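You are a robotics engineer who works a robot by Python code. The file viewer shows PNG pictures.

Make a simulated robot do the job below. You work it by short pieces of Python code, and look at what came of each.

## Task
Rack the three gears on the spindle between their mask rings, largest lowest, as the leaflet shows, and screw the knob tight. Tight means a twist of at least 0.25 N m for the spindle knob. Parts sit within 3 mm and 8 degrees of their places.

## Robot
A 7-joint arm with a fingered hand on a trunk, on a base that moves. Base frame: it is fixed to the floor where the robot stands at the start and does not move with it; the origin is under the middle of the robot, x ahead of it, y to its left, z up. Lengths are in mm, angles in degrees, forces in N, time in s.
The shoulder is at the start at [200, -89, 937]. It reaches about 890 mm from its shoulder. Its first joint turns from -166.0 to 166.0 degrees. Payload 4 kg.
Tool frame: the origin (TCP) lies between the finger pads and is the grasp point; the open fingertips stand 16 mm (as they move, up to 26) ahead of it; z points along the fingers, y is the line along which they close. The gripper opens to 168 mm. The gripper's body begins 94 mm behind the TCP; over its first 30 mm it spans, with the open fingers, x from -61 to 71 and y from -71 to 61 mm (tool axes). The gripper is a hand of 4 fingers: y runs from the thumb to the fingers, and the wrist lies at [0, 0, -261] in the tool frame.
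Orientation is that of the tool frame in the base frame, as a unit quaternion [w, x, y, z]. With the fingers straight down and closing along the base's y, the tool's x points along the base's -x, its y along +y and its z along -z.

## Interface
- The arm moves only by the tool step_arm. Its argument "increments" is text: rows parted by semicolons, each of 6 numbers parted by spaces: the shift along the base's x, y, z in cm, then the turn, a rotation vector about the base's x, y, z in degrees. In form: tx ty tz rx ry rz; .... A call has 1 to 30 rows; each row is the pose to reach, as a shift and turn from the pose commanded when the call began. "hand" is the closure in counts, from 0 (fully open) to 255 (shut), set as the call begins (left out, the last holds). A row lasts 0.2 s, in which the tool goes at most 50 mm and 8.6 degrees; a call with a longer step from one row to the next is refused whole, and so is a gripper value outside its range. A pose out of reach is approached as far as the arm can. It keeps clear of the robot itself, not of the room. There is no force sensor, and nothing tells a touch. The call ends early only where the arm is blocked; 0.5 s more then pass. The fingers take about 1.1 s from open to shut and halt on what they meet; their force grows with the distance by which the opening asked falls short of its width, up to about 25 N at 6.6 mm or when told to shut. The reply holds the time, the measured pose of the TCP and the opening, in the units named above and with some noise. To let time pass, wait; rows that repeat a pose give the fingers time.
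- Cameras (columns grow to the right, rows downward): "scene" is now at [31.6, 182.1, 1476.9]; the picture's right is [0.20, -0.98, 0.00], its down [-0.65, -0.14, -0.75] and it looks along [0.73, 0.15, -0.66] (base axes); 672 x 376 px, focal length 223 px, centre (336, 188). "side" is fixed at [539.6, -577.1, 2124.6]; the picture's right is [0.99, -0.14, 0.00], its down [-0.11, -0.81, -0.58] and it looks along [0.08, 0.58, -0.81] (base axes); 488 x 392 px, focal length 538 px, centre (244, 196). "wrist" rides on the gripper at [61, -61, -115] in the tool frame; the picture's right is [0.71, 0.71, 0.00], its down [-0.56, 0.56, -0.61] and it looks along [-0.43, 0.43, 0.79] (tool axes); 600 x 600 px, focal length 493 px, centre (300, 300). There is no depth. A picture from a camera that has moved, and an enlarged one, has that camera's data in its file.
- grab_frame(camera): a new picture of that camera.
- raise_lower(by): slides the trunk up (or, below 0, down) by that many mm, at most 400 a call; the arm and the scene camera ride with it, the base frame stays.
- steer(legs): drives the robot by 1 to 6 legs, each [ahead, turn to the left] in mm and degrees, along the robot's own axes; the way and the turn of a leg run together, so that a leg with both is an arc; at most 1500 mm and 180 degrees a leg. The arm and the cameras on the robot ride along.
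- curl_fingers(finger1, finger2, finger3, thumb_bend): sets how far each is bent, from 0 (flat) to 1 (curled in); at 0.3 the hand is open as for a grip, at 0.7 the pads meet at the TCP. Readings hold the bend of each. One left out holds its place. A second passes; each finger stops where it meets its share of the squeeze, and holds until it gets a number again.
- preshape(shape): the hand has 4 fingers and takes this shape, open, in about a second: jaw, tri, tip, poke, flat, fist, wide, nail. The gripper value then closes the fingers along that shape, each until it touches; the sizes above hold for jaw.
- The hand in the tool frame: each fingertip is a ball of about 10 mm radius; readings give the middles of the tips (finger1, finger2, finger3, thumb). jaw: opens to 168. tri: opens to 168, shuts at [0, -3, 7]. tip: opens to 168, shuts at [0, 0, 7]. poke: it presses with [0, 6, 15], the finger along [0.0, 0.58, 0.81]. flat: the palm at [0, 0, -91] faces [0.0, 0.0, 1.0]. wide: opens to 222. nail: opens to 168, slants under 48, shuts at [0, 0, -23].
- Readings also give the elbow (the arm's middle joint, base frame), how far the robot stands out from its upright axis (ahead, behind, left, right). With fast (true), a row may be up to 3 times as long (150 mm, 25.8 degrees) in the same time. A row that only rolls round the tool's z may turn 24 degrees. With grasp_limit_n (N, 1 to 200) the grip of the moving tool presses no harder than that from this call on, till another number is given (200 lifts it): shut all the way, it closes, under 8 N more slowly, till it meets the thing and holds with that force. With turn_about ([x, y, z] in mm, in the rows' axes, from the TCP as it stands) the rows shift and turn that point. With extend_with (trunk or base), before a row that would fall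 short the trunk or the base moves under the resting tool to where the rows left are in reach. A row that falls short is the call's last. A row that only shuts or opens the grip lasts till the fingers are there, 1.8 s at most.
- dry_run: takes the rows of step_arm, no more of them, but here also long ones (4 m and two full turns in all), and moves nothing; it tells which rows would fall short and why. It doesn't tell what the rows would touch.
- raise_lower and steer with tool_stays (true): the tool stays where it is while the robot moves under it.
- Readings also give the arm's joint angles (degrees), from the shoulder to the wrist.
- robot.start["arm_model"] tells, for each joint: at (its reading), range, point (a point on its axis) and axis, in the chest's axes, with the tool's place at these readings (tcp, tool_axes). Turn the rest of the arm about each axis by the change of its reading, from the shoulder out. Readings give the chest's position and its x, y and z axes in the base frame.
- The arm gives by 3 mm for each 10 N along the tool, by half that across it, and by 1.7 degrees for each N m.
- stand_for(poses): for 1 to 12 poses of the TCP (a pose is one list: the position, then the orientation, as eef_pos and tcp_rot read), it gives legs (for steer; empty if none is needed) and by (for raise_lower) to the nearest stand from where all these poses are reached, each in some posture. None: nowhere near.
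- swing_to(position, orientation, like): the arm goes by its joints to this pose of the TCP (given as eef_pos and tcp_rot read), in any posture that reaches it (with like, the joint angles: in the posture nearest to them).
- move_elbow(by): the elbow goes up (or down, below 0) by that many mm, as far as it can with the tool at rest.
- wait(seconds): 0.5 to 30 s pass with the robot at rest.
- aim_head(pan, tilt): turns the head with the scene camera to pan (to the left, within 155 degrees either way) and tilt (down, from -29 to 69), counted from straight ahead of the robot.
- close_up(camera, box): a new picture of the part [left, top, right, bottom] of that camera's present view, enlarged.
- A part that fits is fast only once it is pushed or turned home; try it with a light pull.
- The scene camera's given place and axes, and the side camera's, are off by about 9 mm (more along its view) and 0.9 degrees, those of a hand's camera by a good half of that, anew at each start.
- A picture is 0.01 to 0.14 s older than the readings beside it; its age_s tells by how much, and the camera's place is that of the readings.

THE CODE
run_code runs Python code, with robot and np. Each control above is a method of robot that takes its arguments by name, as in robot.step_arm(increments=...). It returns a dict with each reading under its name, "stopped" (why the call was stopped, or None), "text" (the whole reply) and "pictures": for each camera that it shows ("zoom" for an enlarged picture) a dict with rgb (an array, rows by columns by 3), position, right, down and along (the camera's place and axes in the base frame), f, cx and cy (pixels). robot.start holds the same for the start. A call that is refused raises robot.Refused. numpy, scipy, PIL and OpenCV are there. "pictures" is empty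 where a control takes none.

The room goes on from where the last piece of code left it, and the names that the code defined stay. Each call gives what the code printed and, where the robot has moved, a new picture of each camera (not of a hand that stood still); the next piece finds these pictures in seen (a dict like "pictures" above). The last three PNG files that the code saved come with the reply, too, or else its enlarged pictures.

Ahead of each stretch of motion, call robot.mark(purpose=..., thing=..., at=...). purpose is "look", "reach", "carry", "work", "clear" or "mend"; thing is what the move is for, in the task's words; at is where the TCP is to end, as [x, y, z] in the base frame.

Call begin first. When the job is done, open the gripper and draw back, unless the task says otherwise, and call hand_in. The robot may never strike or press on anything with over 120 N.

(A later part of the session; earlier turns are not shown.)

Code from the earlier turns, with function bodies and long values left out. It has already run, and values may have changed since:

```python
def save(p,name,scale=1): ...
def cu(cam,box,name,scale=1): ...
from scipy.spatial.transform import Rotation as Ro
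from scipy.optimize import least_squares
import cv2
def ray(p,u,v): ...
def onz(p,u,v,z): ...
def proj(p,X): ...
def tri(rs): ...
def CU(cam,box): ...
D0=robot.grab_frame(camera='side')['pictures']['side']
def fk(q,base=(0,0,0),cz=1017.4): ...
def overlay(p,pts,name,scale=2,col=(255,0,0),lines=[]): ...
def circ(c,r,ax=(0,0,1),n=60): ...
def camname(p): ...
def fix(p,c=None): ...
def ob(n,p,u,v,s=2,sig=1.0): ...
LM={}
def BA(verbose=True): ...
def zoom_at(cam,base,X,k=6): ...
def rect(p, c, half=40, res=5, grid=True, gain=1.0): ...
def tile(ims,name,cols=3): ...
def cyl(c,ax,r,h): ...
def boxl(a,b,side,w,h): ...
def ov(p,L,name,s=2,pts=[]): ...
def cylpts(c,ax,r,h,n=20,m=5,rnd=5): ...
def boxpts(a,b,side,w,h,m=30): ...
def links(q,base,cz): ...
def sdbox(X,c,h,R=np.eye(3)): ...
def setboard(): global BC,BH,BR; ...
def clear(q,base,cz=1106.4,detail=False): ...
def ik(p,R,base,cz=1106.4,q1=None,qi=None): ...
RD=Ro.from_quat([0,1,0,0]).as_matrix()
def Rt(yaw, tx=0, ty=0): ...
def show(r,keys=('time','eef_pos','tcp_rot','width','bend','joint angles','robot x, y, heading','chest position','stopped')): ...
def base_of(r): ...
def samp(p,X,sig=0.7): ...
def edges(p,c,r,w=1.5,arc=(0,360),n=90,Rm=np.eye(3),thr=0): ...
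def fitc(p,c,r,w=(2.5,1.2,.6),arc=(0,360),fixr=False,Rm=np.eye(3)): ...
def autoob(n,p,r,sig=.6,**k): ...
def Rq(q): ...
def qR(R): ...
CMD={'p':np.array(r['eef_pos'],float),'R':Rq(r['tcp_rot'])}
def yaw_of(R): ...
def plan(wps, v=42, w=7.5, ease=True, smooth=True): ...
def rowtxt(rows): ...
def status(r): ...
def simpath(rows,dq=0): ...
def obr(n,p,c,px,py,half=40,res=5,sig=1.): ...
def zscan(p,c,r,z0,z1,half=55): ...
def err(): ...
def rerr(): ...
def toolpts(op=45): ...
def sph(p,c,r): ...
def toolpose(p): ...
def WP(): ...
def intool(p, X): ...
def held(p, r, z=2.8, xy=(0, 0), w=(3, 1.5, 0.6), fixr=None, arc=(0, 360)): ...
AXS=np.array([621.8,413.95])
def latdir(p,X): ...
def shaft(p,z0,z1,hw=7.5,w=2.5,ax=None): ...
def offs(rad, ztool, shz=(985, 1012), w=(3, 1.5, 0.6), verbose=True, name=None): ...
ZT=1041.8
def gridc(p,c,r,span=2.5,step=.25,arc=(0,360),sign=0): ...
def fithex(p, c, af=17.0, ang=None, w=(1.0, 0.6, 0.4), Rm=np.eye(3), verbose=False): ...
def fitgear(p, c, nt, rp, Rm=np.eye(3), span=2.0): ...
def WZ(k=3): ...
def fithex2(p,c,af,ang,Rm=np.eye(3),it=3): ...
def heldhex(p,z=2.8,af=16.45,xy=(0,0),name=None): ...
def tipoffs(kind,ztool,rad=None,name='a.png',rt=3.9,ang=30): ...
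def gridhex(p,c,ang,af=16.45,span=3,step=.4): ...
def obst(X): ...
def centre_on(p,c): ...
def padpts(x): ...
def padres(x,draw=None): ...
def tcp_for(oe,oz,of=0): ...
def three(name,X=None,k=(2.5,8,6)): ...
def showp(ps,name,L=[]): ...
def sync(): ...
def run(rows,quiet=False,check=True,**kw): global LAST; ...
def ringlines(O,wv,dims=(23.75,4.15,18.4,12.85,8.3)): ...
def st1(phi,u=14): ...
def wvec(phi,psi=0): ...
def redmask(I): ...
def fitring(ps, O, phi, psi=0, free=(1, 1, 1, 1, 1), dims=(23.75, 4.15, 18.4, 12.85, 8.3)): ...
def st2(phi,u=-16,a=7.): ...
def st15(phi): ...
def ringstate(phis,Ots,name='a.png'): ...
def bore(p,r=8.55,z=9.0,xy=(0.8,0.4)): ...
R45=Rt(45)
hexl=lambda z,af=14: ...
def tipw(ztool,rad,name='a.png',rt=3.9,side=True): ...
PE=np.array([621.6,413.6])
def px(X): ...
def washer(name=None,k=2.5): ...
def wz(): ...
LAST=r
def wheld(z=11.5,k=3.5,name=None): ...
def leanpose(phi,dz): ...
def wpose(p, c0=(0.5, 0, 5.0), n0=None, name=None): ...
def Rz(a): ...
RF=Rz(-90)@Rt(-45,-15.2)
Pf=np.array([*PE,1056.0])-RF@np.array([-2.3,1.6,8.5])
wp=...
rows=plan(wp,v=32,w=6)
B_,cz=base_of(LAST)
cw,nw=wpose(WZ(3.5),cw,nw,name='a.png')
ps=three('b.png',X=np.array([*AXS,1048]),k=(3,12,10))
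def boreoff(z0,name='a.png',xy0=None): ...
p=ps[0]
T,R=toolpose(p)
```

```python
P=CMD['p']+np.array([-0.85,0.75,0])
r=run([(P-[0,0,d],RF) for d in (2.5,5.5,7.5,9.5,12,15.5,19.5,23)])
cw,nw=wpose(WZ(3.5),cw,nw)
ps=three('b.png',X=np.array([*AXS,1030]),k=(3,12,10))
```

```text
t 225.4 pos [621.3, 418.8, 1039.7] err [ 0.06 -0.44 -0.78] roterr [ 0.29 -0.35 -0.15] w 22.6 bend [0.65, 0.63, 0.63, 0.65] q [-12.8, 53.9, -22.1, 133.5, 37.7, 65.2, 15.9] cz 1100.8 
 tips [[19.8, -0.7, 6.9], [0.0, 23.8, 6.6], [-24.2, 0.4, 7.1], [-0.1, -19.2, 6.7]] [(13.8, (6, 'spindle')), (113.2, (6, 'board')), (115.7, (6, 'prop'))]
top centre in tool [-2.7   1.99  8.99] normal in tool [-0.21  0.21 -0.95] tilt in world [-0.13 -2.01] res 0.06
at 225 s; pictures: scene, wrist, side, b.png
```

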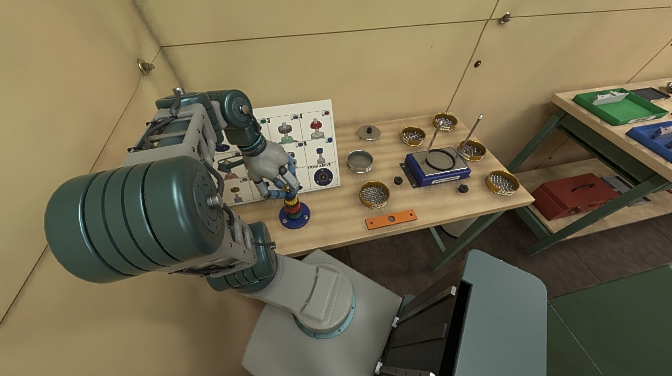

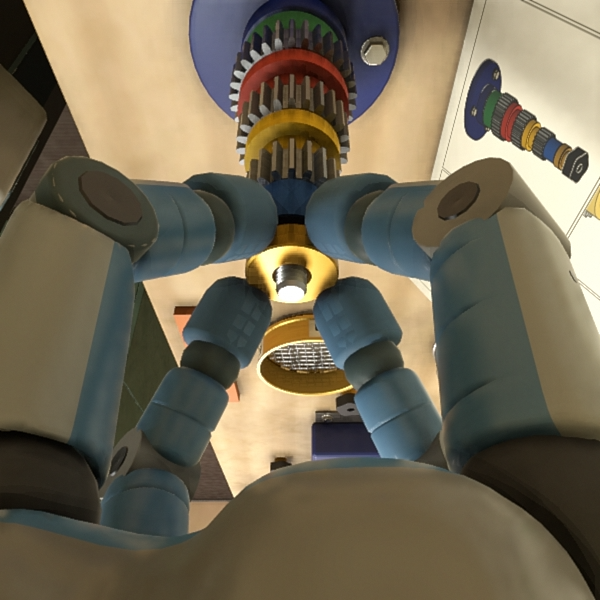

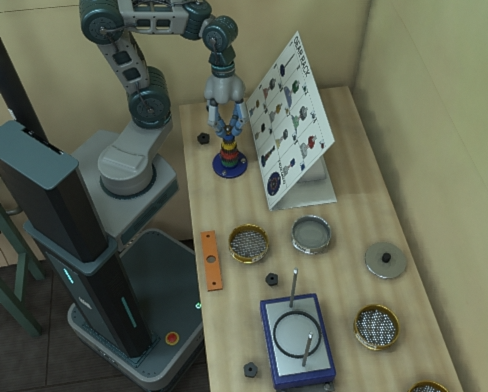

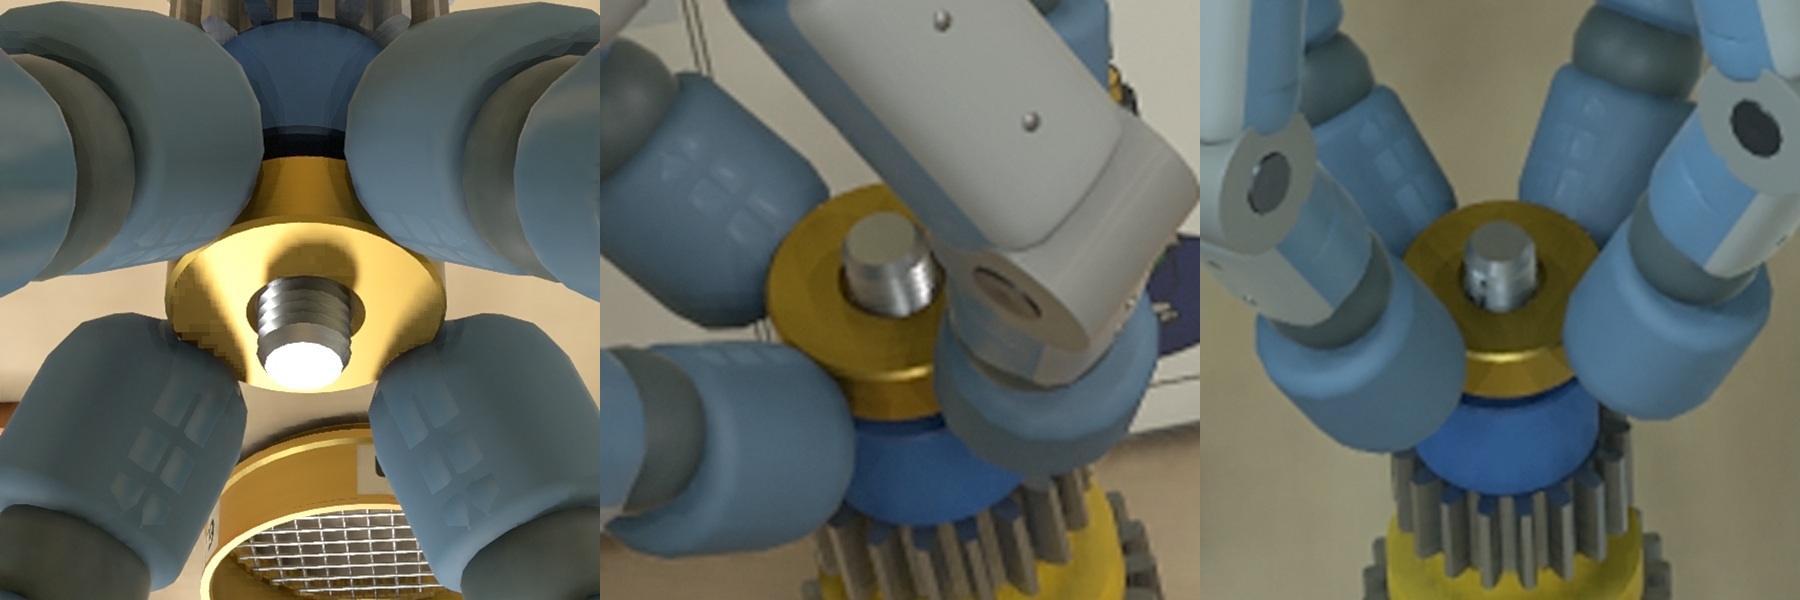

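```python
def kprof(p,c,r0=18.2,w=3.2,Rm=np.eye(3),n=120):
    # five-lobed outline on the plane through c: centre, mean radius, lobe amplitude and the angle of a lobe
    c=np.array(c,float);x=None
    E,g=edges(p,c,r0,w,(0,360),Rm=Rm);e=(E-c)@Rm
    def f(x):
        d=e[:,:2]-x[:2];return np.hypot(*d.T)-x[2]-x[3]*np.cos(5*(np.arctan2(d[:,1],d[:,0])-x[4]))
    best=min((least_squares(f,[0,0,r0,1.3,np.radians(a)],loss='cauchy',f_scale=.15) for a in range(0,72,12)),key=lambda s:s.cost);x=best.x
    if x[3]<0: x[3]*=-1;x[4]+=np.pi/5
    return c+Rm@np.array([x[0],x[1],0]),x[2],x[3],np.degrees(x[4])%72,float(np.median(np.abs(best.fun)))
S=robot.grab_frame(camera='scene')['pictures']['scene'];K=LM['knob']
pa=zoom_at('side',D0,K,12);print(kprof(pa,K));showp([pa],'a.png')
P0=CMD['p']-[0,0,1.5];R90=Rt(-90)
wp=[(P0+[0,1,30],RF),((612,440,1085),Rz(-78)@Rt(-45,-10)),((572,500,1020),Rt(-104,0,2)),((556,513,930),R90)]
keep=CMD['p'].copy();CMD['p']=P0;rows=plan(wp,v=36);CMD['p']=keep
print(len(rows),robot.dry_run(increments=rowtxt(rows+[(np.array([556,514.,901]),R90)]))['text'])
B_,cz=base_of(LAST)
for q1e in (-13,-30,10):
    q=np.array(LAST['joint angles']);out=[]
    for i,(p_,R_) in enumerate(rows+[(np.array([556,514.,901]),R90)]):
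        q,e=ik(p_,R_,B_,cz,q1=-13+(q1e+13)*(i+1)/len(rows),qi=q);out.append(clear(q,B_,cz,True)[0])
    print(q1e,np.round(q),round(e,1),out)
```

```text
(array([555.63, 514.37, 899.75]), np.float64(18.56859057305433), np.float64(1.3665428653077183), np.float64(25.79379354923792), 0.06430962557424191)
10 every row is in reach
fingertips at the last pose, as now bent (base frame): [[556.0, 534.0, 894.0], [580.0, 514.0, 894.0], [556.0, 490.0, 894.0], [536.0, 514.0, 894.0]]
-13 [-41.  93.  -5. 147.  -0.  38.  -6.] 0.0 [(14.2, (6, 'spindle')), (27.1, (6, 'spindle')), (32.7, (6, 'spindle')), (28.5, (6, 'spindle')), (28.9, (6, 'spindle')), (47.9, (6, 'spindle')), (52.5, (6, 'spindle')), (53.8, (6, 'spindle')), (50.3, (6, 'spindle')), (50.1, (6, 'spindle')), (50.9, (6, 'spindle'))]
-30 [-41.  93.  -5. 147.  -0.  38.  -6.] 0.0 [(14.2, (6, 'spindle')), (27.1, (6, 'spindle')), (32.7, (6, 'spindle')), (28.5, (6, 'spindle')), (28.9, (6, 'spindle')), (47.9, (6, 'spindle')), (52.5, (6, 'spindle')), (53.8, (6, 'spindle')), (50.3, (6, 'spindle')), (50.1, (6, 'spindle')), (50.9, (6, 'spindle'))]
10 [-41.  93.  -5. 147.  -0.  38.  -6.] 0.1 [(14.2, (6, 'spindle')), (27.1, (6, 'spindle')), (32.7, (6, 'spindle')), (28.5, (6, 'spindle')), (28.9, (6, 'spindle')), (47.9, (6, 'spindle')), (52.5, (6, 'spindle')), (53.8, (6, 'spindle')), (50.3, (6, 'spindle')), (50.1, (6, 'spindle')), (50.9, (6, 'spindle'))]
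at 225 s; pictures: scene, wrist, side, a.png
```

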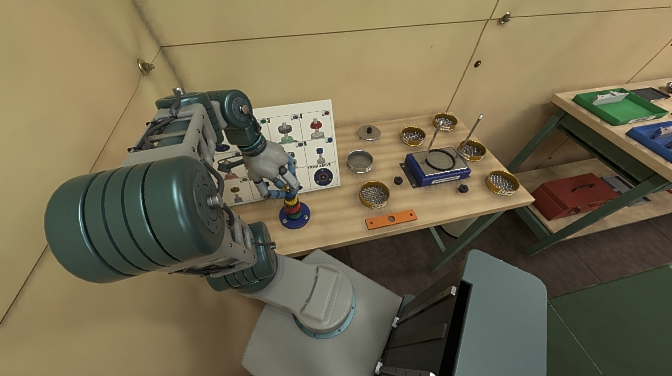

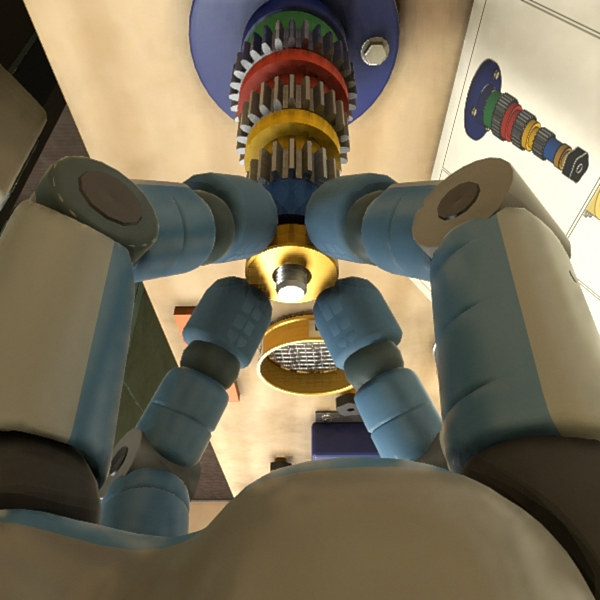

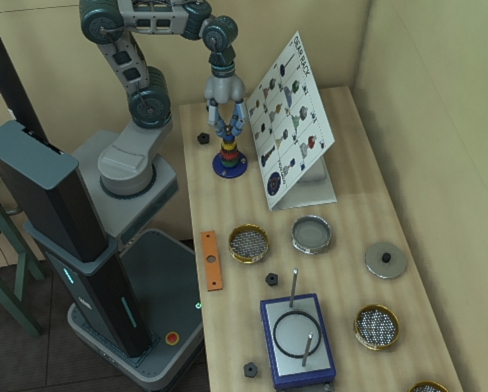

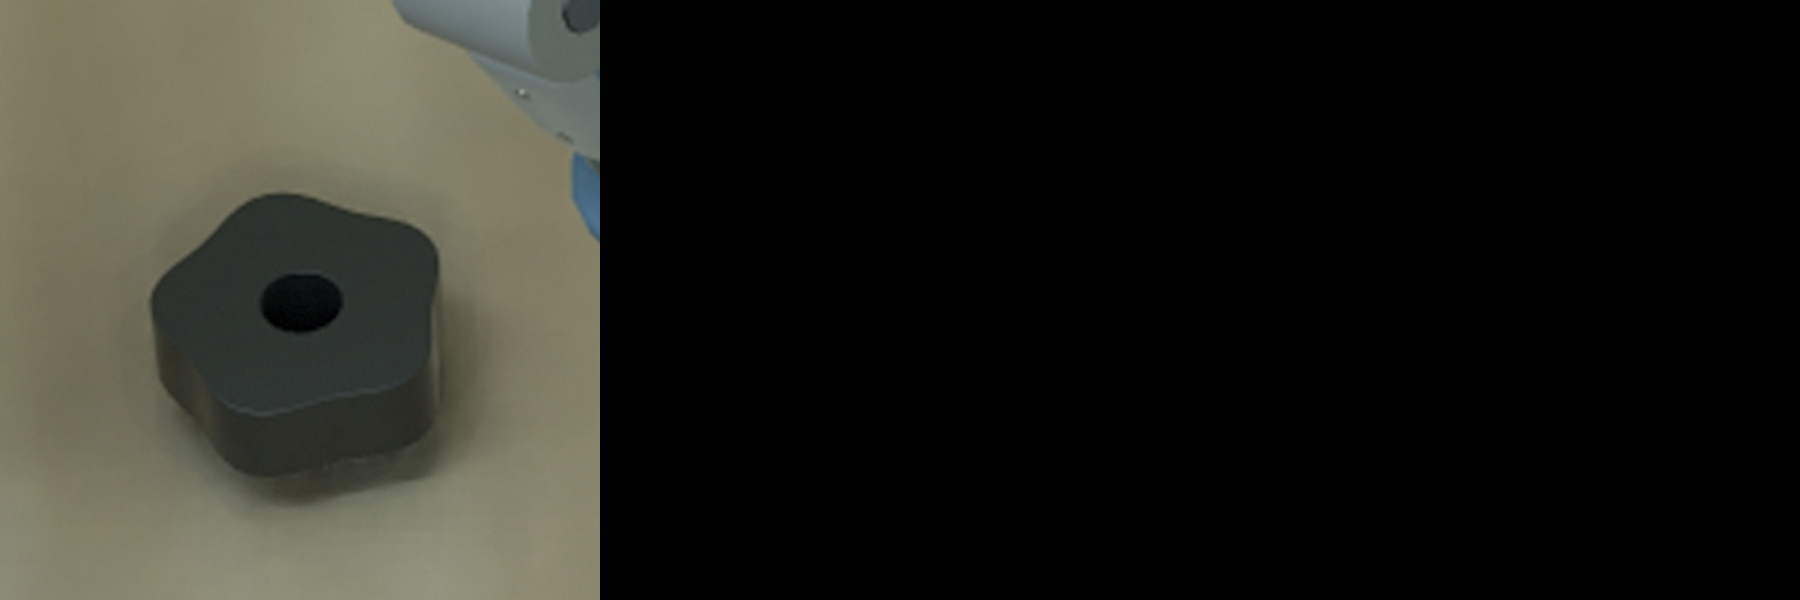

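```python
print(LAST['elbow'],LAST['stands out'])
print([ (j['range']) for j in robot.start['arm_model']['joints']] if 'joints' in robot.start['arm_model'] else robot.start['arm_model'])
for q1,qi in ((-60,[-60,100,10,140,0,30,0]),(-41,[-41,93,-5,147,0,38,-6]),(-20,[-20,70,-10,150,0,38,0]),(0,[0,30,-20,150,0,38,0]),(20,[20,-30,-20,150,0,38,0]),(40,[40,-60,-10,145,0,38,40]),(60,[60,-80,0,135,0,38,50])):
    q,e=ik(np.array([556,514.,901]),Rt(-82),B_,cz,q1=q1,qi=np.array(qi,float));L=links(q,B_,cz);print(q1,np.round(q),round(e,1),'max y',max(v[:,1].max() for v in L.values()).round(),clear(q,B_,cz,True)[:3])
```

```text
[349.6, 508.0, 1358.8] [405.0, 263.0, 267.0, 267.0]
{'at': [32.53, -52.13, -9.56, 113.22, -0.01, 76.34, -70.39], 'range': [[-164.0, 164.0], [-135.0, 135.0], [-84.0, 118.0], [2.0, 147.0], [-84.0, 84.0], [-115.0, 115.0], [-172.0, 172.0]], 'point': [[60.0, 0.0, -159.7], [199.9, -89.3, -79.7], [199.9, -89.3, 0.1], [192.3, -92.0, 264.7], [393.9, -20.2, 249.6], [462.5, 4.2, 232.0], [462.5, 4.2, 162.0]], 'axis': [[0.0, 0.0, -1.0], [0.0, 0.0, -1.0], [-0.3354, 0.9421, 0.0], [-0.3354, 0.9421, 0.0], [-0.2225, -0.0792, -0.9717], [-0.3355, 0.942, 0.0001], [-0.0001, 0.0, -1.0]], 'slides': [False, False, False, False, False, False, False], 'tcp': [462.5, 4.2, -28.8], 'tool_axes': [[-1.0, 0.0, 0.0001], [0.0, 1.0, 0.0], [-0.0001, 0.0, -1.0]]}
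-60 [-60. 110.   5. 135.  -0.  40. -11.] 0.0 max y 596.0 [(45.8, (6, 'spindle')), (91.3, (6, 'board')), (93.8, (6, 'prop'))]
-41 [-41.  93.  -5. 147.  -0.  38. -14.] 0.0 max y 600.0 [(45.8, (6, 'spindle')), (91.3, (6, 'board')), (93.8, (6, 'prop'))]
-20 [-41.  93.  -5. 147.  -0.  38. -14.] 0.0 max y 600.0 [(45.8, (6, 'spindle')), (91.3, (6, 'board')), (93.8, (6, 'prop'))]
0 [-41.  93.  -5. 147.  -0.  38. -14.] 0.0 max y 600.0 [(45.8, (6, 'spindle')), (91.3, (6, 'board')), (93.8, (6, 'prop'))]
20 [ 68. -93.  -5. 147.  -0.  38.  64.] 0.1 max y 596.0 [(45.8, (6, 'spindle')), (91.3, (6, 'board')), (93.8, (6, 'prop'))]
40 [ 68. -93.  -5. 147.  -0.  38.  64.] 0.0 max y 596.0 [(45.8, (6, 'spindle')), (91.3, (6, 'board')), (93.8, (6, 'prop'))]
60 [ 68. -93.  -5. 147.  -0.  38.  64.] 0.0 max y 596.0 [(45.8, (6, 'spindle')), (91.3, (6, 'board')), (93.8, (6, 'prop'))]
at 225 s; pictures: none, as the robot has not moved
```

```python
r=run([(P0,RF)],quiet=True)
robot.mark(purpose='clear',thing='washer',at=[612,440,1085])
r=run([(P0,RF)],hand=160,quiet=True)
Rk=Rt(-82)
wp=[(P0+[0,1,30],RF),((612,440,1085),Rz(-76)@Rt(-45,-10)),((572,500,1020),Rt(-99,0,2)),((556,513.5,926),Rk)]
rows=plan(wp,v=36)
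run(rows[:3],quiet=True)
robot.mark(purpose='reach',thing='spindle knob',at=[555.7,514.5,901])
r=run(rows[3:])
W=WP();p=zoom_at('wrist',W,K,2.6)
c,rm,am,ph,e=kprof(p,K);print(c,rm,am,ph,e,intool(p,c))
ch=gridc(p,c,5.4,2,.25);print(fitc(p,ch,5.4,w=(.7,.4)))
showp([p,zoom_at('side',D0,np.array([*AXS,1015]),10),zoom_at('scene',robot.grab_frame(camera='scene')['pictures']['scene'],np.array([*AXS,1015]),12)],'a.png')
```

```text
t 230.1 pos [553.8, 513.8, 925.5] err [-2.2  0.3 -0.5] roterr [ 0.31  0.18 -0.62] w 62.6 bend [0.55, 0.55, 0.55, 0.55] q [-36.6, 89.6, -12.7, 147.8, -0.5, 45.1, -13.4] cz 1100.4 
 tips [[41.4, 0.4, 6.9], [-0.1, 40.9, 6.7], [-40.5, -0.6, 7.6], [-0.1, -40.5, 6.2]] [(47.7, (6, 'spindle')), (104.8, (6, 'board')), (105.4, (1, 'left'))]
[554.01 516.39 899.75] 18.34985650308578 1.3666963175606412 26.103303417526135 0.053375657836768786 [ 1.14 -1.69 27.76]
(array([554.  , 516.34, 899.75]), np.float64(5.402341685190138), 0.03548141964492174, 90)
at 230 s; pictures: scene, wrist, side, a.png
```

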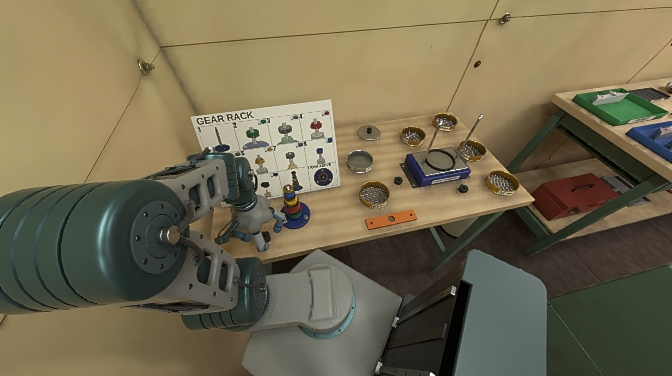

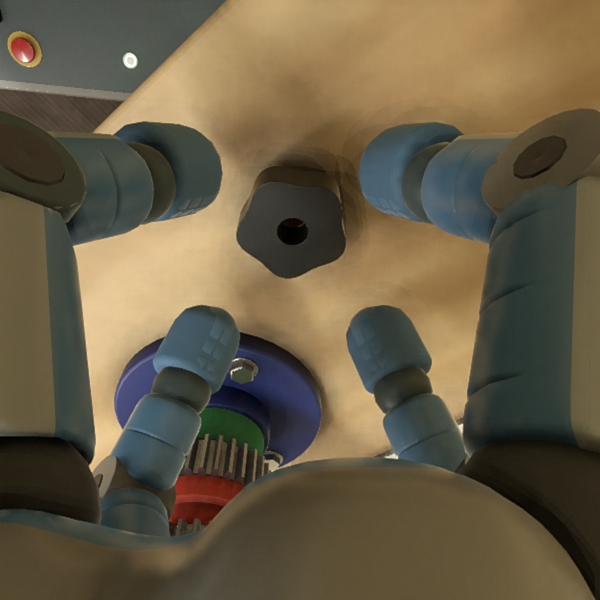

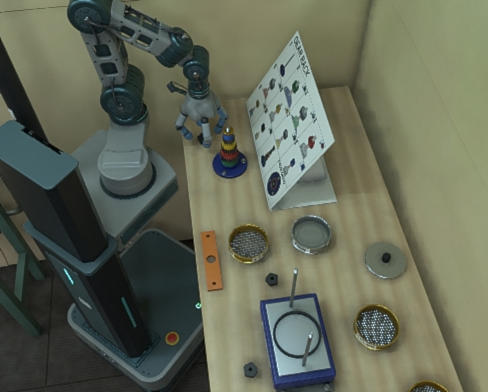

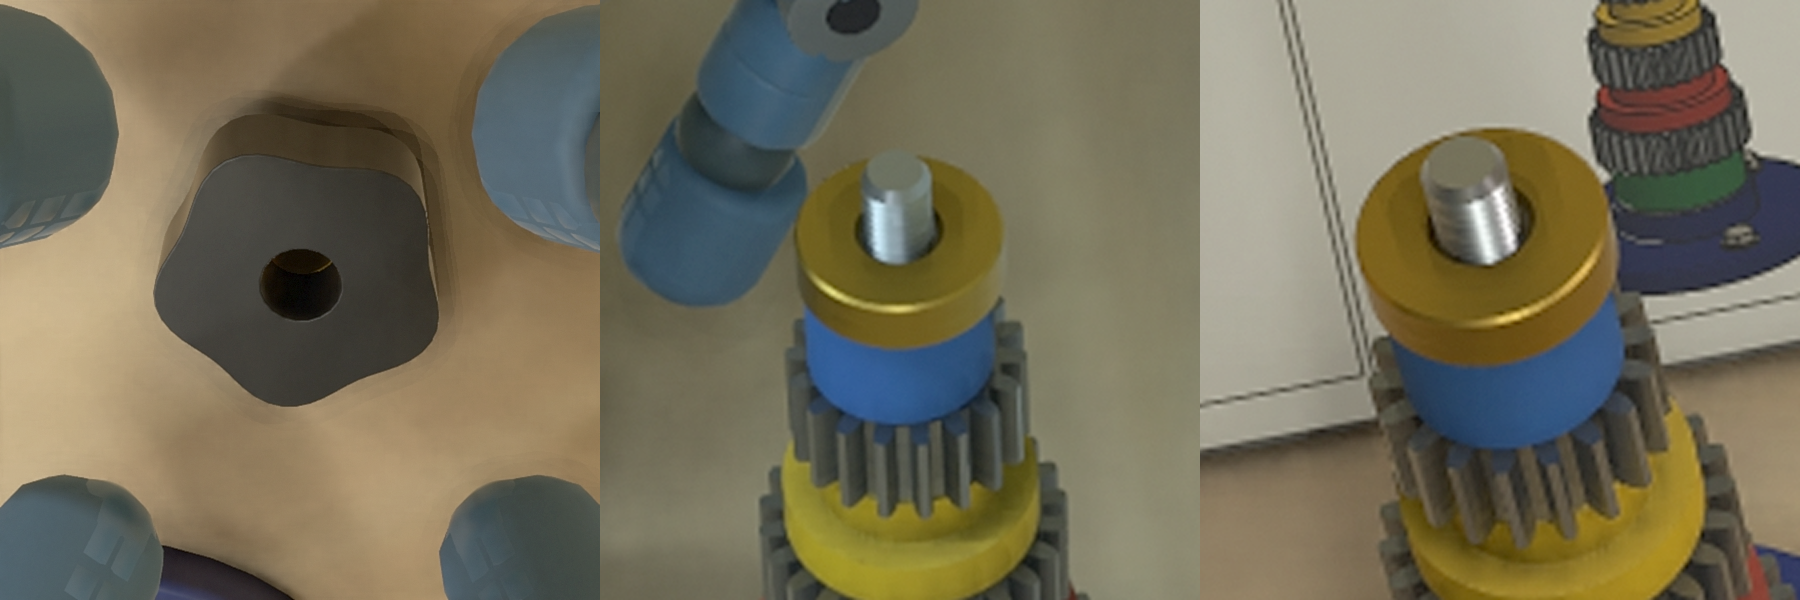

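```python
cwz=boreoff(1030,name='c.png')
P=np.array([556.2,513.9,899.5])
r=run([(P+[0,0,15],Rk),(P+[0,0,4],Rk),(P,Rk)],quiet=True)
r=run([(P,Rk)],hand=255,grasp_limit_n=7)
robot.mark(purpose='carry',thing='spindle knob',at=[621.6,413.6,1064])
r=run([(P+[0,0,4],Rk),(P+[0,0,14],Rk)])
def kheld(z=2.5,name=None,p=None):
    p=WZ(2.8) if p is None else p;T,R=toolpose(p);Rm=R@RD.T;c=T+R@np.array([0.5,-0.5,z])
    c,rm,am,ph,e=kprof(p,c,Rm=Rm);ch,rh,eh,m=fitc(p,c,5.4,w=(.8,.4),Rm=Rm);o=np.array(fix(p)['position']);c2=o+(ch-o)*18.5/rm
    if name:
        t=np.radians(np.arange(0,361,3));rr=rm+am*np.cos(5*(t-np.radians(ph)));ov(p,[c+np.stack([rr*np.cos(t),rr*np.sin(t),0*t],1)@Rm.T,circ(ch,rh,R[:,2])],name,1.5)
    print('outline',intool(p,c),round(rm,2),round(am,2),'phase',round(ph,1),round(e,3),'hole',intool(p,ch),round(rh,2),'-> centre',intool(p,c2));return intool(p,c2),ph
ck,ph=kheld(name='a.png')
```

```text
scene [ 621.88  413.79 1030.  ] 6.34 0.07 75
side [ 622.12  413.85 1030.  ] 6.28 0.09 74
centre (array([ 621.88,  413.67, 1029.74]), [0.1, 0.1]) offset [  0.08  -0.28 -12.06]
t 232.9 pos [555.6, 513.9, 899.6] err [-0.6  0.   0.1] roterr [ 0.15  0.17 -0.62] w 34.7 bend [0.62, 0.63, 0.62, 0.61] q [-39.8, 92.5, -5.3, 147.8, -0.4, 37.7, -13.2] cz 1100.4 
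 tips [[25.6, 0.2, 6.5], [-0.2, 24.7, 6.8], [-27.1, 0.0, 7.6], [0.3, -27.9, 7.3]] [(47.6, (6, 'spindle')), (91.0, (6, 'board')), (93.5, (6, 'prop'))]
t 233.8 pos [556.0, 514.3, 914.1] err [-0.2  0.4  0.6] roterr [ 0.16  0.01 -0.62] w 35.5 bend [0.62, 0.63, 0.62, 0.61] q [-40.0, 92.7, -7.9, 146.6, -0.4, 41.5, -13.2] cz 1100.4 
 tips [[25.6, 0.2, 6.5], [0.0, 24.3, 5.6], [-27.1, 0.0, 7.6], [-0.5, -26.6, 6.2]] [(46.8, (6, 'spindle')), (97.3, (6, 'board')), (99.8, (6, 'prop'))]
outline [-1.11 -1.68  2.5 ] 18.76 1.35 phase 36.6 0.087 hole [-1.16 -1.58  2.5 ] 5.47 -> centre [-0.28 -2.4   0.83]
at 234 s; pictures: scene, wrist, side, c.png, a.png
```

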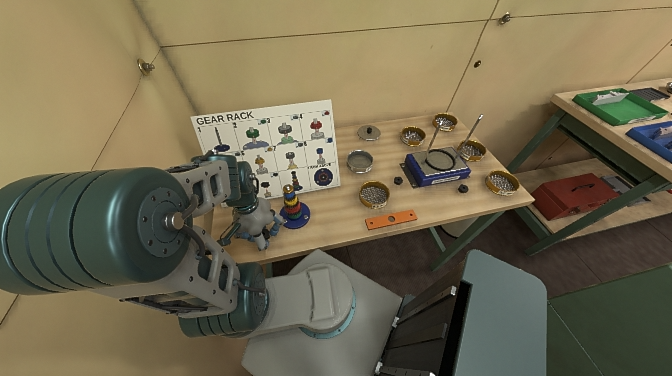

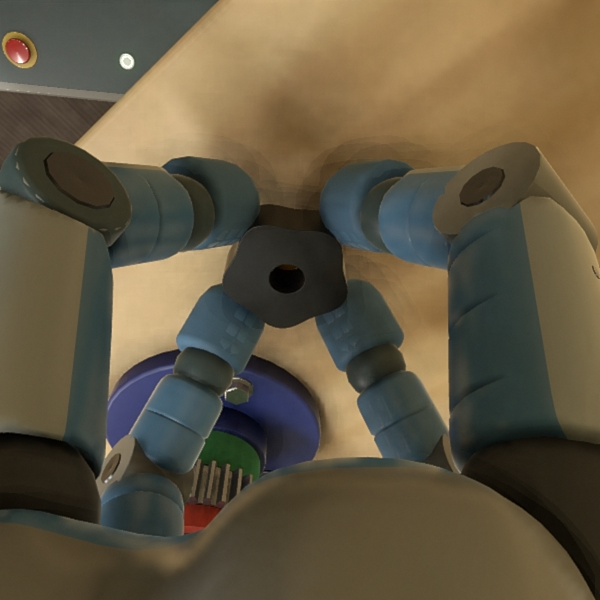

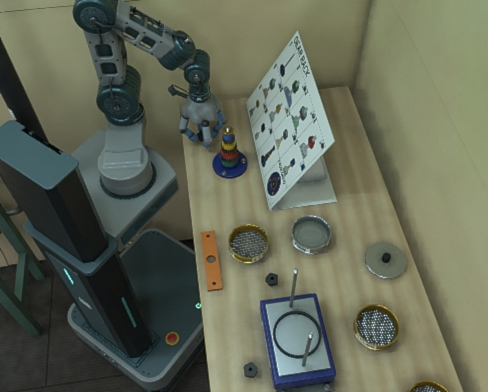

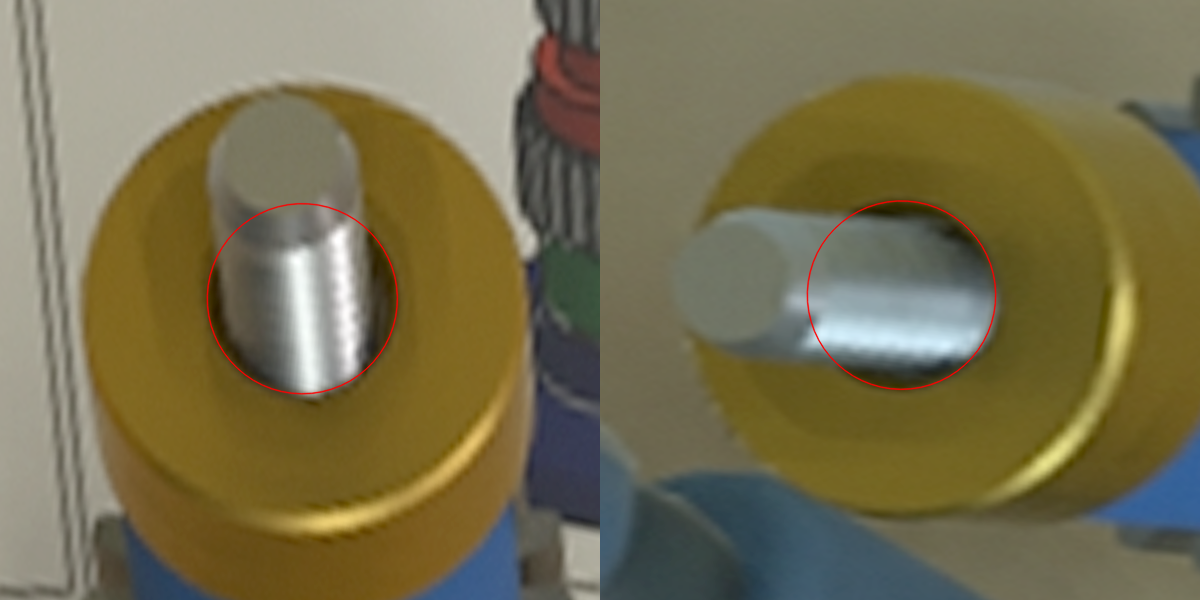

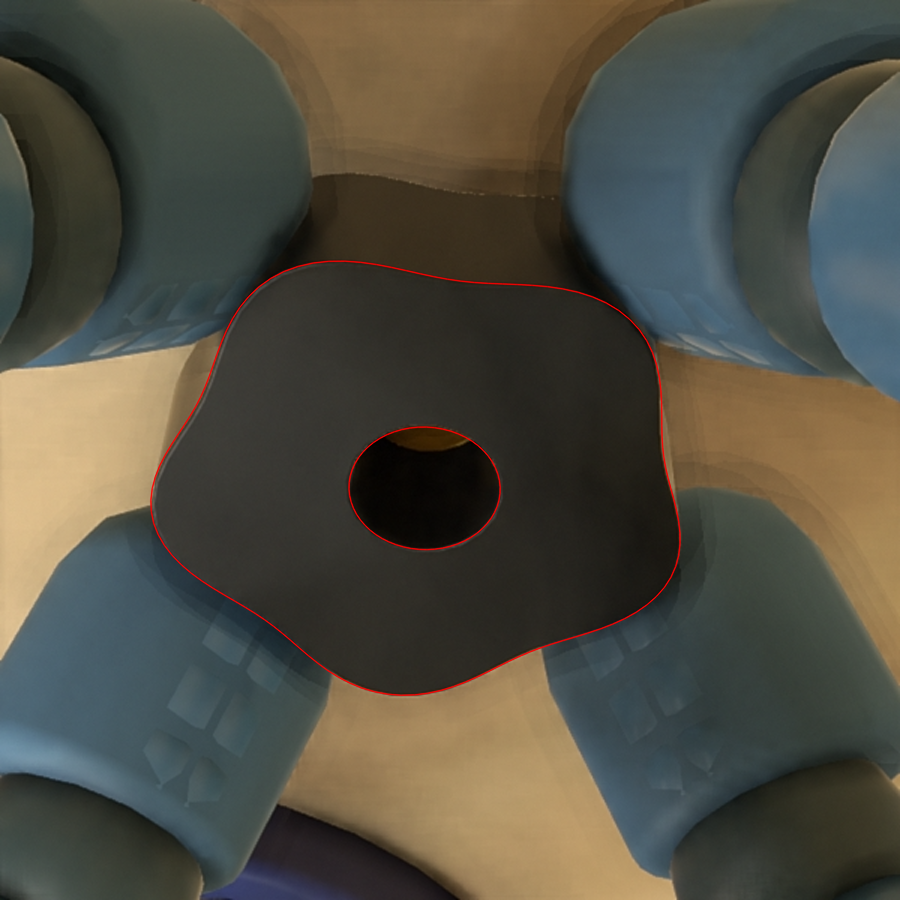

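```python
ck=np.array([-0.6,-2.05,1.5]);Pk=np.array([*PE,1068.5]);Pk[:2]-=(R45@ck)[:2];print(Pk)
wp=[((563,510,975),Rt(-50)),((580,492,1050),Rt(-10)),((608,440,1078),Rt(25)),(Pk+[0,2,5],Rt(43)),(Pk,R45)]
rows=plan(wp,v=34,w=8.3);print(len(rows))
t=robot.dry_run(increments=rowtxt(rows))['text'];print(t)
B_,cz=base_of(LAST)
for q1e in (-13,-30):
    q=np.array(LAST['joint angles']);out=[]
    for i,(p_,R_) in enumerate(rows):
        q,e=ik(p_,R_,B_,cz,q1=-40+(q1e+40)*(i+1)/len(rows),qi=q);L=links(q,B_,cz)
        from scipy.spatial import cKDTree
        d=min(cKDTree(L[k]).query(L[6])[0].min() for k in (0,1,2));out.append((round(d),clear(q,B_,cz,True)[0][0]))
    print(q1e,np.round(q),round(e,1),out)
```

```text
[ 619.73  414.63 1068.5 ]
17
every row is in reach
fingertips at the last pose, as now bent (base frame): [[601.0, 396.0, 1061.0], [602.0, 432.0, 1062.0], [639.0, 434.0, 1061.0], [638.0, 395.0, 1062.0]]
-13 [ -13.   85.  -21.  124.   -0.   77. -161.] 0.0 [(61, 40.4), (53, 32.7), (45, 28.6), (40, 25.2), (40, 27.0), (39, 29.9), (48, 39.0), (57, 47.7), (63, 50.4), (62, 42.4), (68, 27.7), (78, 17.5), (93, 20.2), (102, 22.0), (101, 21.2), (98, 21.3), (93, 18.2)]
-30 [ -30.  102.  -10.  115.   -0.   76. -160.] 0.0 [(64, 40.4), (59, 32.7), (54, 28.6), (52, 25.2), (54, 27.0), (57, 29.9), (67, 39.0), (80, 47.7), (88, 50.4), (91, 42.4), (99, 27.7), (113, 17.5), (130, 20.2), (143, 22.0), (144, 21.2), (144, 21.3), (142, 18.2)]
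at 234 s; pictures: scene, wrist, side
```

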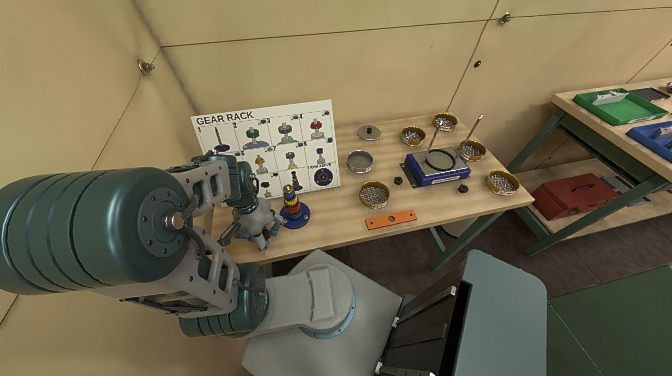

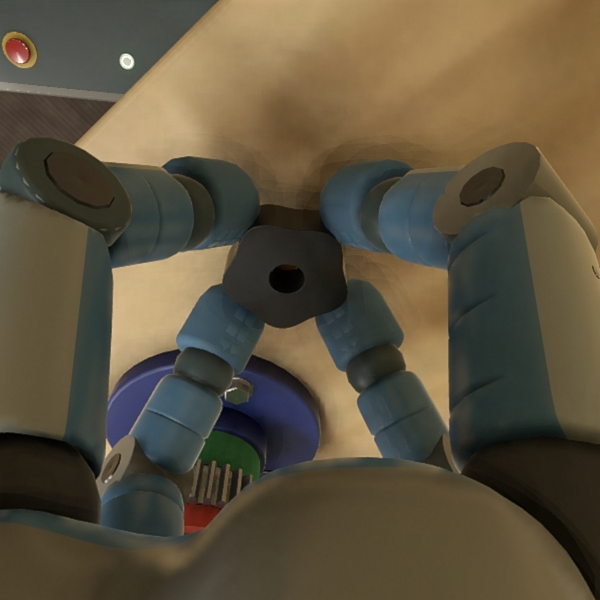

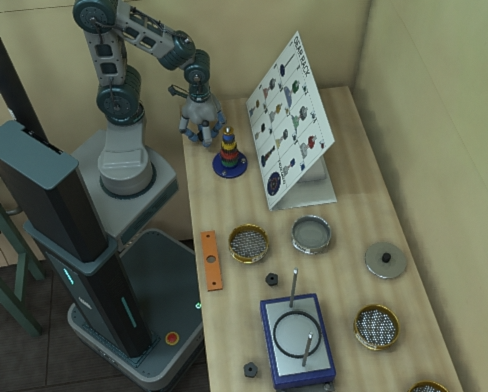

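```python
r=run(rows)
print(r["joints allow a turn about the tool's z of"])
ck,ph=kheld(1.5)
def knobtri(z0,name='a.png',ph0=None,verbose=True):
    S=robot.grab_frame(camera='scene')['pictures']['scene'];X=np.array([*AXS,z0])
    pics=[zoom_at('scene',S,X,12),zoom_at('side',D0,X,10)];ref={'scene':np.array([621.9,414.03,ZT]),'side':np.array([622.13,414.47,ZT])}
    rays=[];ims=[]
    for p in pics:
        c=gridc(p,X,5.45,3.5,.25);c,rr,e,m=fitc(p,c,5.45,w=(.7,.5));o=np.array(fix(p)['position']);d=np.array([*AXS,ZT])-ref[camname(p)]
        if verbose: print(camname(p),c,round(rr,2),round(e,2),m)
        rays.append((o+d,(c-o)/np.linalg.norm(c-o)))
        im=rect(p,X,30,10,False,1.8);L=circ(c,rr);cv2.polylines(im,[(np.stack([300-(L[:,1]-X[1])*10,300-(L[:,0]-X[0])*10],1)*16-8).astype(np.int32)],False,(255,0,0),1,cv2.LINE_AA,4);ims.append(im)
    tile(ims,name,2);t=tri(rays);print('centre',t,'offset',t[0][:2]-AXS);return t[0]
kc=knobtri(1067.5)
ps=three('b.png',X=np.array([*AXS,1052]),k=(2.5,10,9))
```

```text
t 237.7 pos [619.1, 412.8, 1067.9] err [-0.63 -1.83 -0.6 ] roterr [ 0.02  0.26 -0.33] w 34.5 bend [0.62, 0.63, 0.62, 0.61] q [-39.2, 109.6, -4.4, 108.7, 0.0, 76.0, -158.6] cz 1101.3 
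 tips [[25.6, 0.2, 6.5], [0.0, 24.3, 5.6], [-27.3, -0.7, 5.5], [-0.5, -26.6, 6.2]] [(19.4, (6, 'spindle')), (95.7, (1, 'left')), (106.7, (0, 'left'))]
[330.0, -20.0]
outline [-0.49 -2.04  1.5 ] 18.58 1.38 phase 36.9 0.088 hole [-0.41 -2.07  1.5 ] 5.43 -> centre [-0.15 -2.31  1.  ]
scene [ 623.28  412.95 1067.5 ] 5.35 0.06 90
side [ 622.32  414.39 1067.5 ] 5.32 0.06 90
centre (array([ 621.92,  412.7 , 1068.84]), [0.1, 0.1]) offset [ 0.12 -1.25]
at 238 s; pictures: scene, wrist, side, a.png, b.png
```

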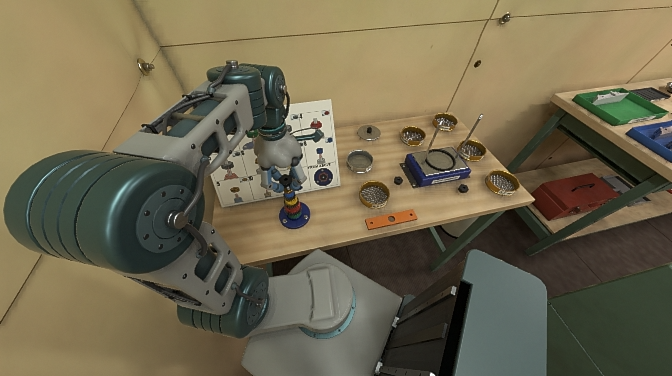

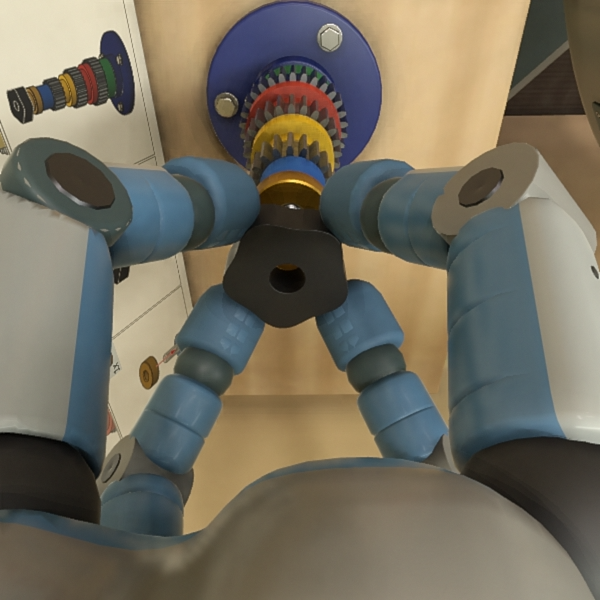

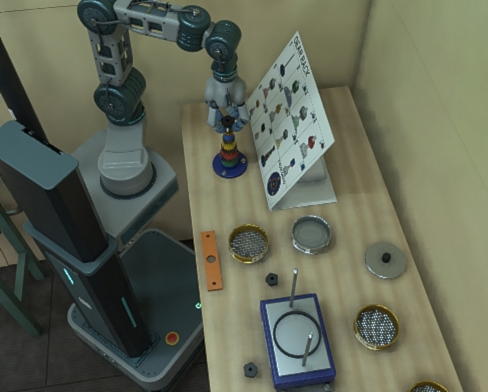

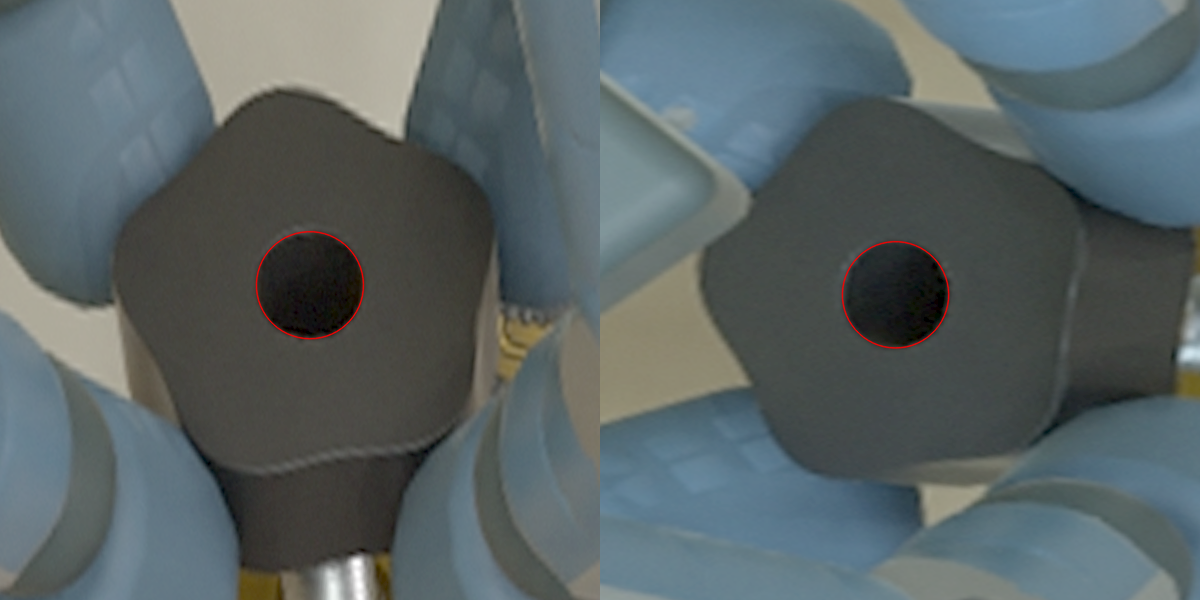

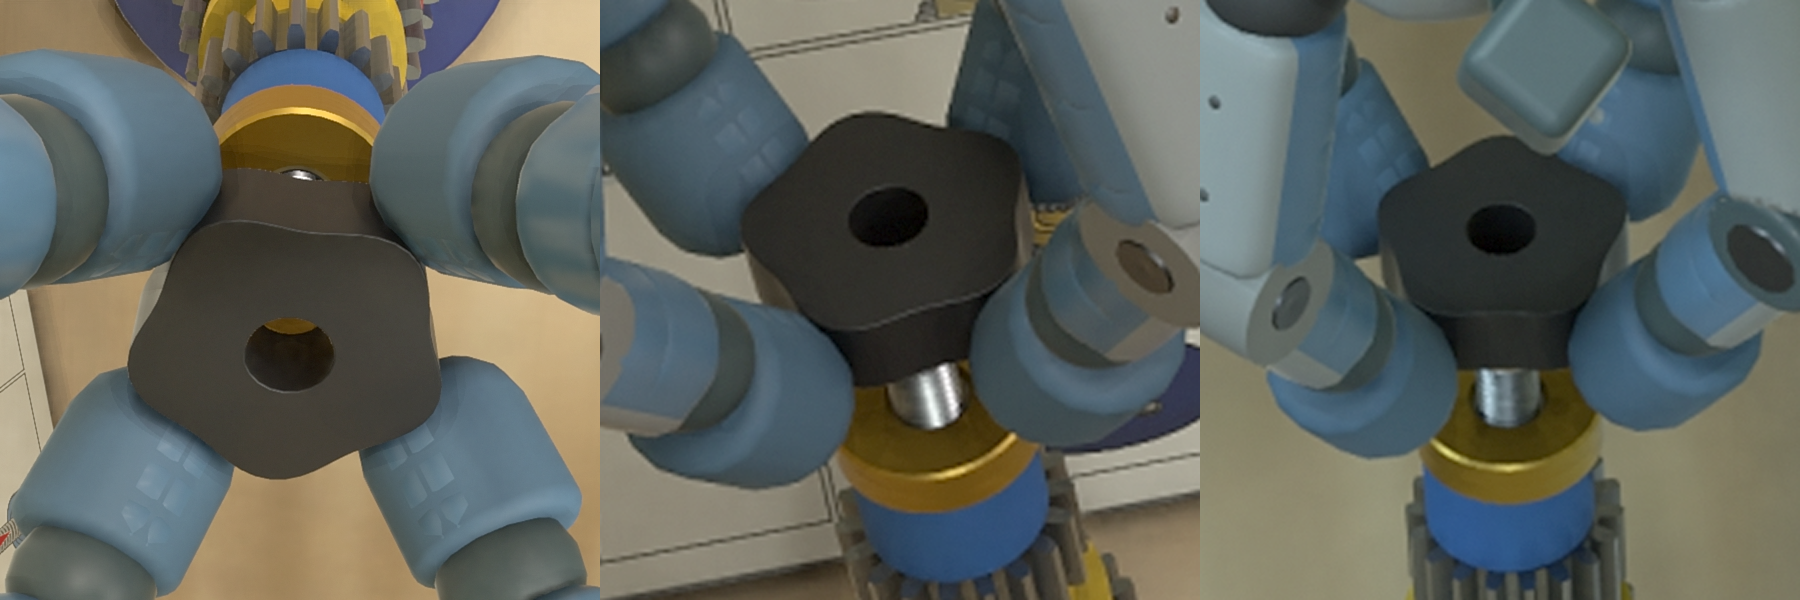

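```python
def kfit3(p,c,ph,n=np.array([0,0,1.]),it=(1.0,.6,.4),tilt=True):
    # top face of the knob: centre (on the given plane), tilt about x and y, lobe angle, mean radius, amplitudes
    o=np.array(fix(p)['position']);x=np.array([0,0,0,0,np.radians(ph),18.6,1.37,0.]);c=np.array(c,float)
    def fr(x): return Ro.from_rotvec([x[2],x[3],0]).as_matrix() if tilt else np.eye(3)
    def rad(x,t): return x[5]+x[6]*np.cos(5*(t-x[4]))+x[7]*np.cos(10*(t-x[4]))
    t=np.radians(np.arange(0,360,2.))
    for w_ in it:
        Rm=fr(x);cc=c+[x[0],x[1],0];D=np.stack([np.cos(t),np.sin(t),0*t],1)@Rm.T;s=np.linspace(-w_,w_,41)
        X=cc+D[:,None]*(rad(x,t)[:,None]+s[None])[...,None];I=samp(p,X)
        dI=np.linalg.norm(I-I[:,:6].mean(1,keepdims=True),axis=2);E=[]
        for i in range(len(t)):
            m=dI[i].max()
            if not np.isfinite(m) or m<8: continue
            k=np.where(dI[i]>min(m/2,14))[0][0]
            if k>4: E.append(X[i,k])
        E=np.array(E)
        def f(x):
            Rm=fr(x);cc=c+[x[0],x[1],0];nn=Rm[:,2];D=E-o;Y=(o+D*(((cc-o)@nn)/(D@nn))[:,None]-cc)@Rm
            return np.r_[np.hypot(Y[:,0],Y[:,1])-rad(x,np.arctan2(Y[:,1],Y[:,0])),1e-3*x[2:4]]
        sol=least_squares(f,x,loss='cauchy',f_scale=.08);x=sol.x
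    return dict(c=c+[x[0],x[1],0],tilt=np.degrees(x[2:4]),ph=np.degrees(x[4])%72,r=x[5:8],res=np.median(np.abs(sol.fun)),n=len(E))
p=WZ(2.8);T,R=toolpose(p);print(kfit3(p,T+R@np.array([-0.45,-2.05,1.5]),(36.9+45)%72))
S=robot.grab_frame(camera='scene')['pictures']['scene']
print(kfit3(zoom_at('scene',S,kc,12),kc,9.5));print(kfit3(zoom_at('side',D0,kc,10),kc+[.3,.5,0],9.5))
```

```text
{'c': array([ 622.95,  412.67, 1066.29]), 'tilt': array([-0.09, -0.03]), 'ph': np.float64(9.562640516720636), 'r': array([18.48,  1.35,  0.  ]), 'res': np.float64(0.03165328700798753), 'n': 180}
{'c': array([ 621.94,  412.97, 1068.84]), 'tilt': array([ 1.63, -0.17]), 'ph': np.float64(9.63313527962006), 'r': array([18.37,  1.28,  0.02]), 'res': np.float64(0.055581169644959516), 'n': 162}
{'c': array([ 622.35,  413.14, 1068.84]), 'tilt': array([-0.87, -0.87]), 'ph': np.float64(9.086383210731132), 'r': array([18.49,  1.37,  0.01]), 'res': np.float64(0.03485101743016372), 'n': 149}
at 238 s; pictures: 729_zoom.png, 731_zoom.png, 732_zoom.png
```

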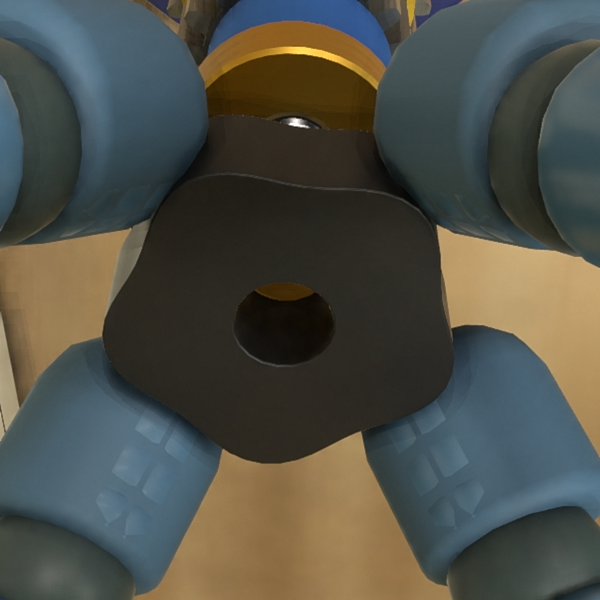

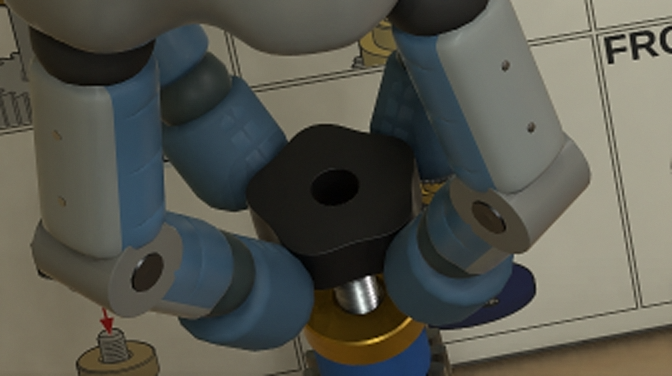

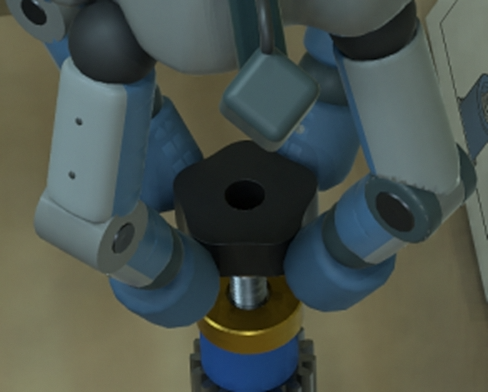

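```python
P=CMD['p']+np.array([-0.15,1.1,0])
r=run([(P-[0,0,d],R45) for d in (3,6,7.8,9.3)])
ck,ph=kheld(1.5)
kc=knobtri(1060)
```

```text
t 239.0 pos [619.0, 414.9, 1059.4] err [-0.58 -0.83  0.2 ] roterr [-0.04  0.11 -0.33] w 34.5 bend [0.62, 0.63, 0.62, 0.61] q [-39.7, 109.8, -4.1, 110.2, 0.1, 74.1, -158.2] cz 1101.3 
 tips [[25.6, 0.2, 6.5], [0.0, 24.3, 5.6], [-27.3, -0.7, 5.5], [-0.5, -26.6, 6.2]] [(14.0, (6, 'spindle')), (95.7, (1, 'left')), (106.5, (0, 'left'))]
outline [-0.5  -2.01  1.5 ] 18.58 1.37 phase 37.0 0.103 hole [-0.42 -2.03  1.5 ] 5.43 -> centre [-0.15 -2.28  1.  ]
scene [ 621.17  414.25 1060.  ] 5.33 0.06 90
side [ 621.7  414.2 1060. ] 5.3 0.07 90
centre (array([ 621.44,  414.19, 1059.51]), [0.0, 0.0]) offset [-0.36  0.24]
at 239 s; pictures: scene, wrist, side, a.png
```

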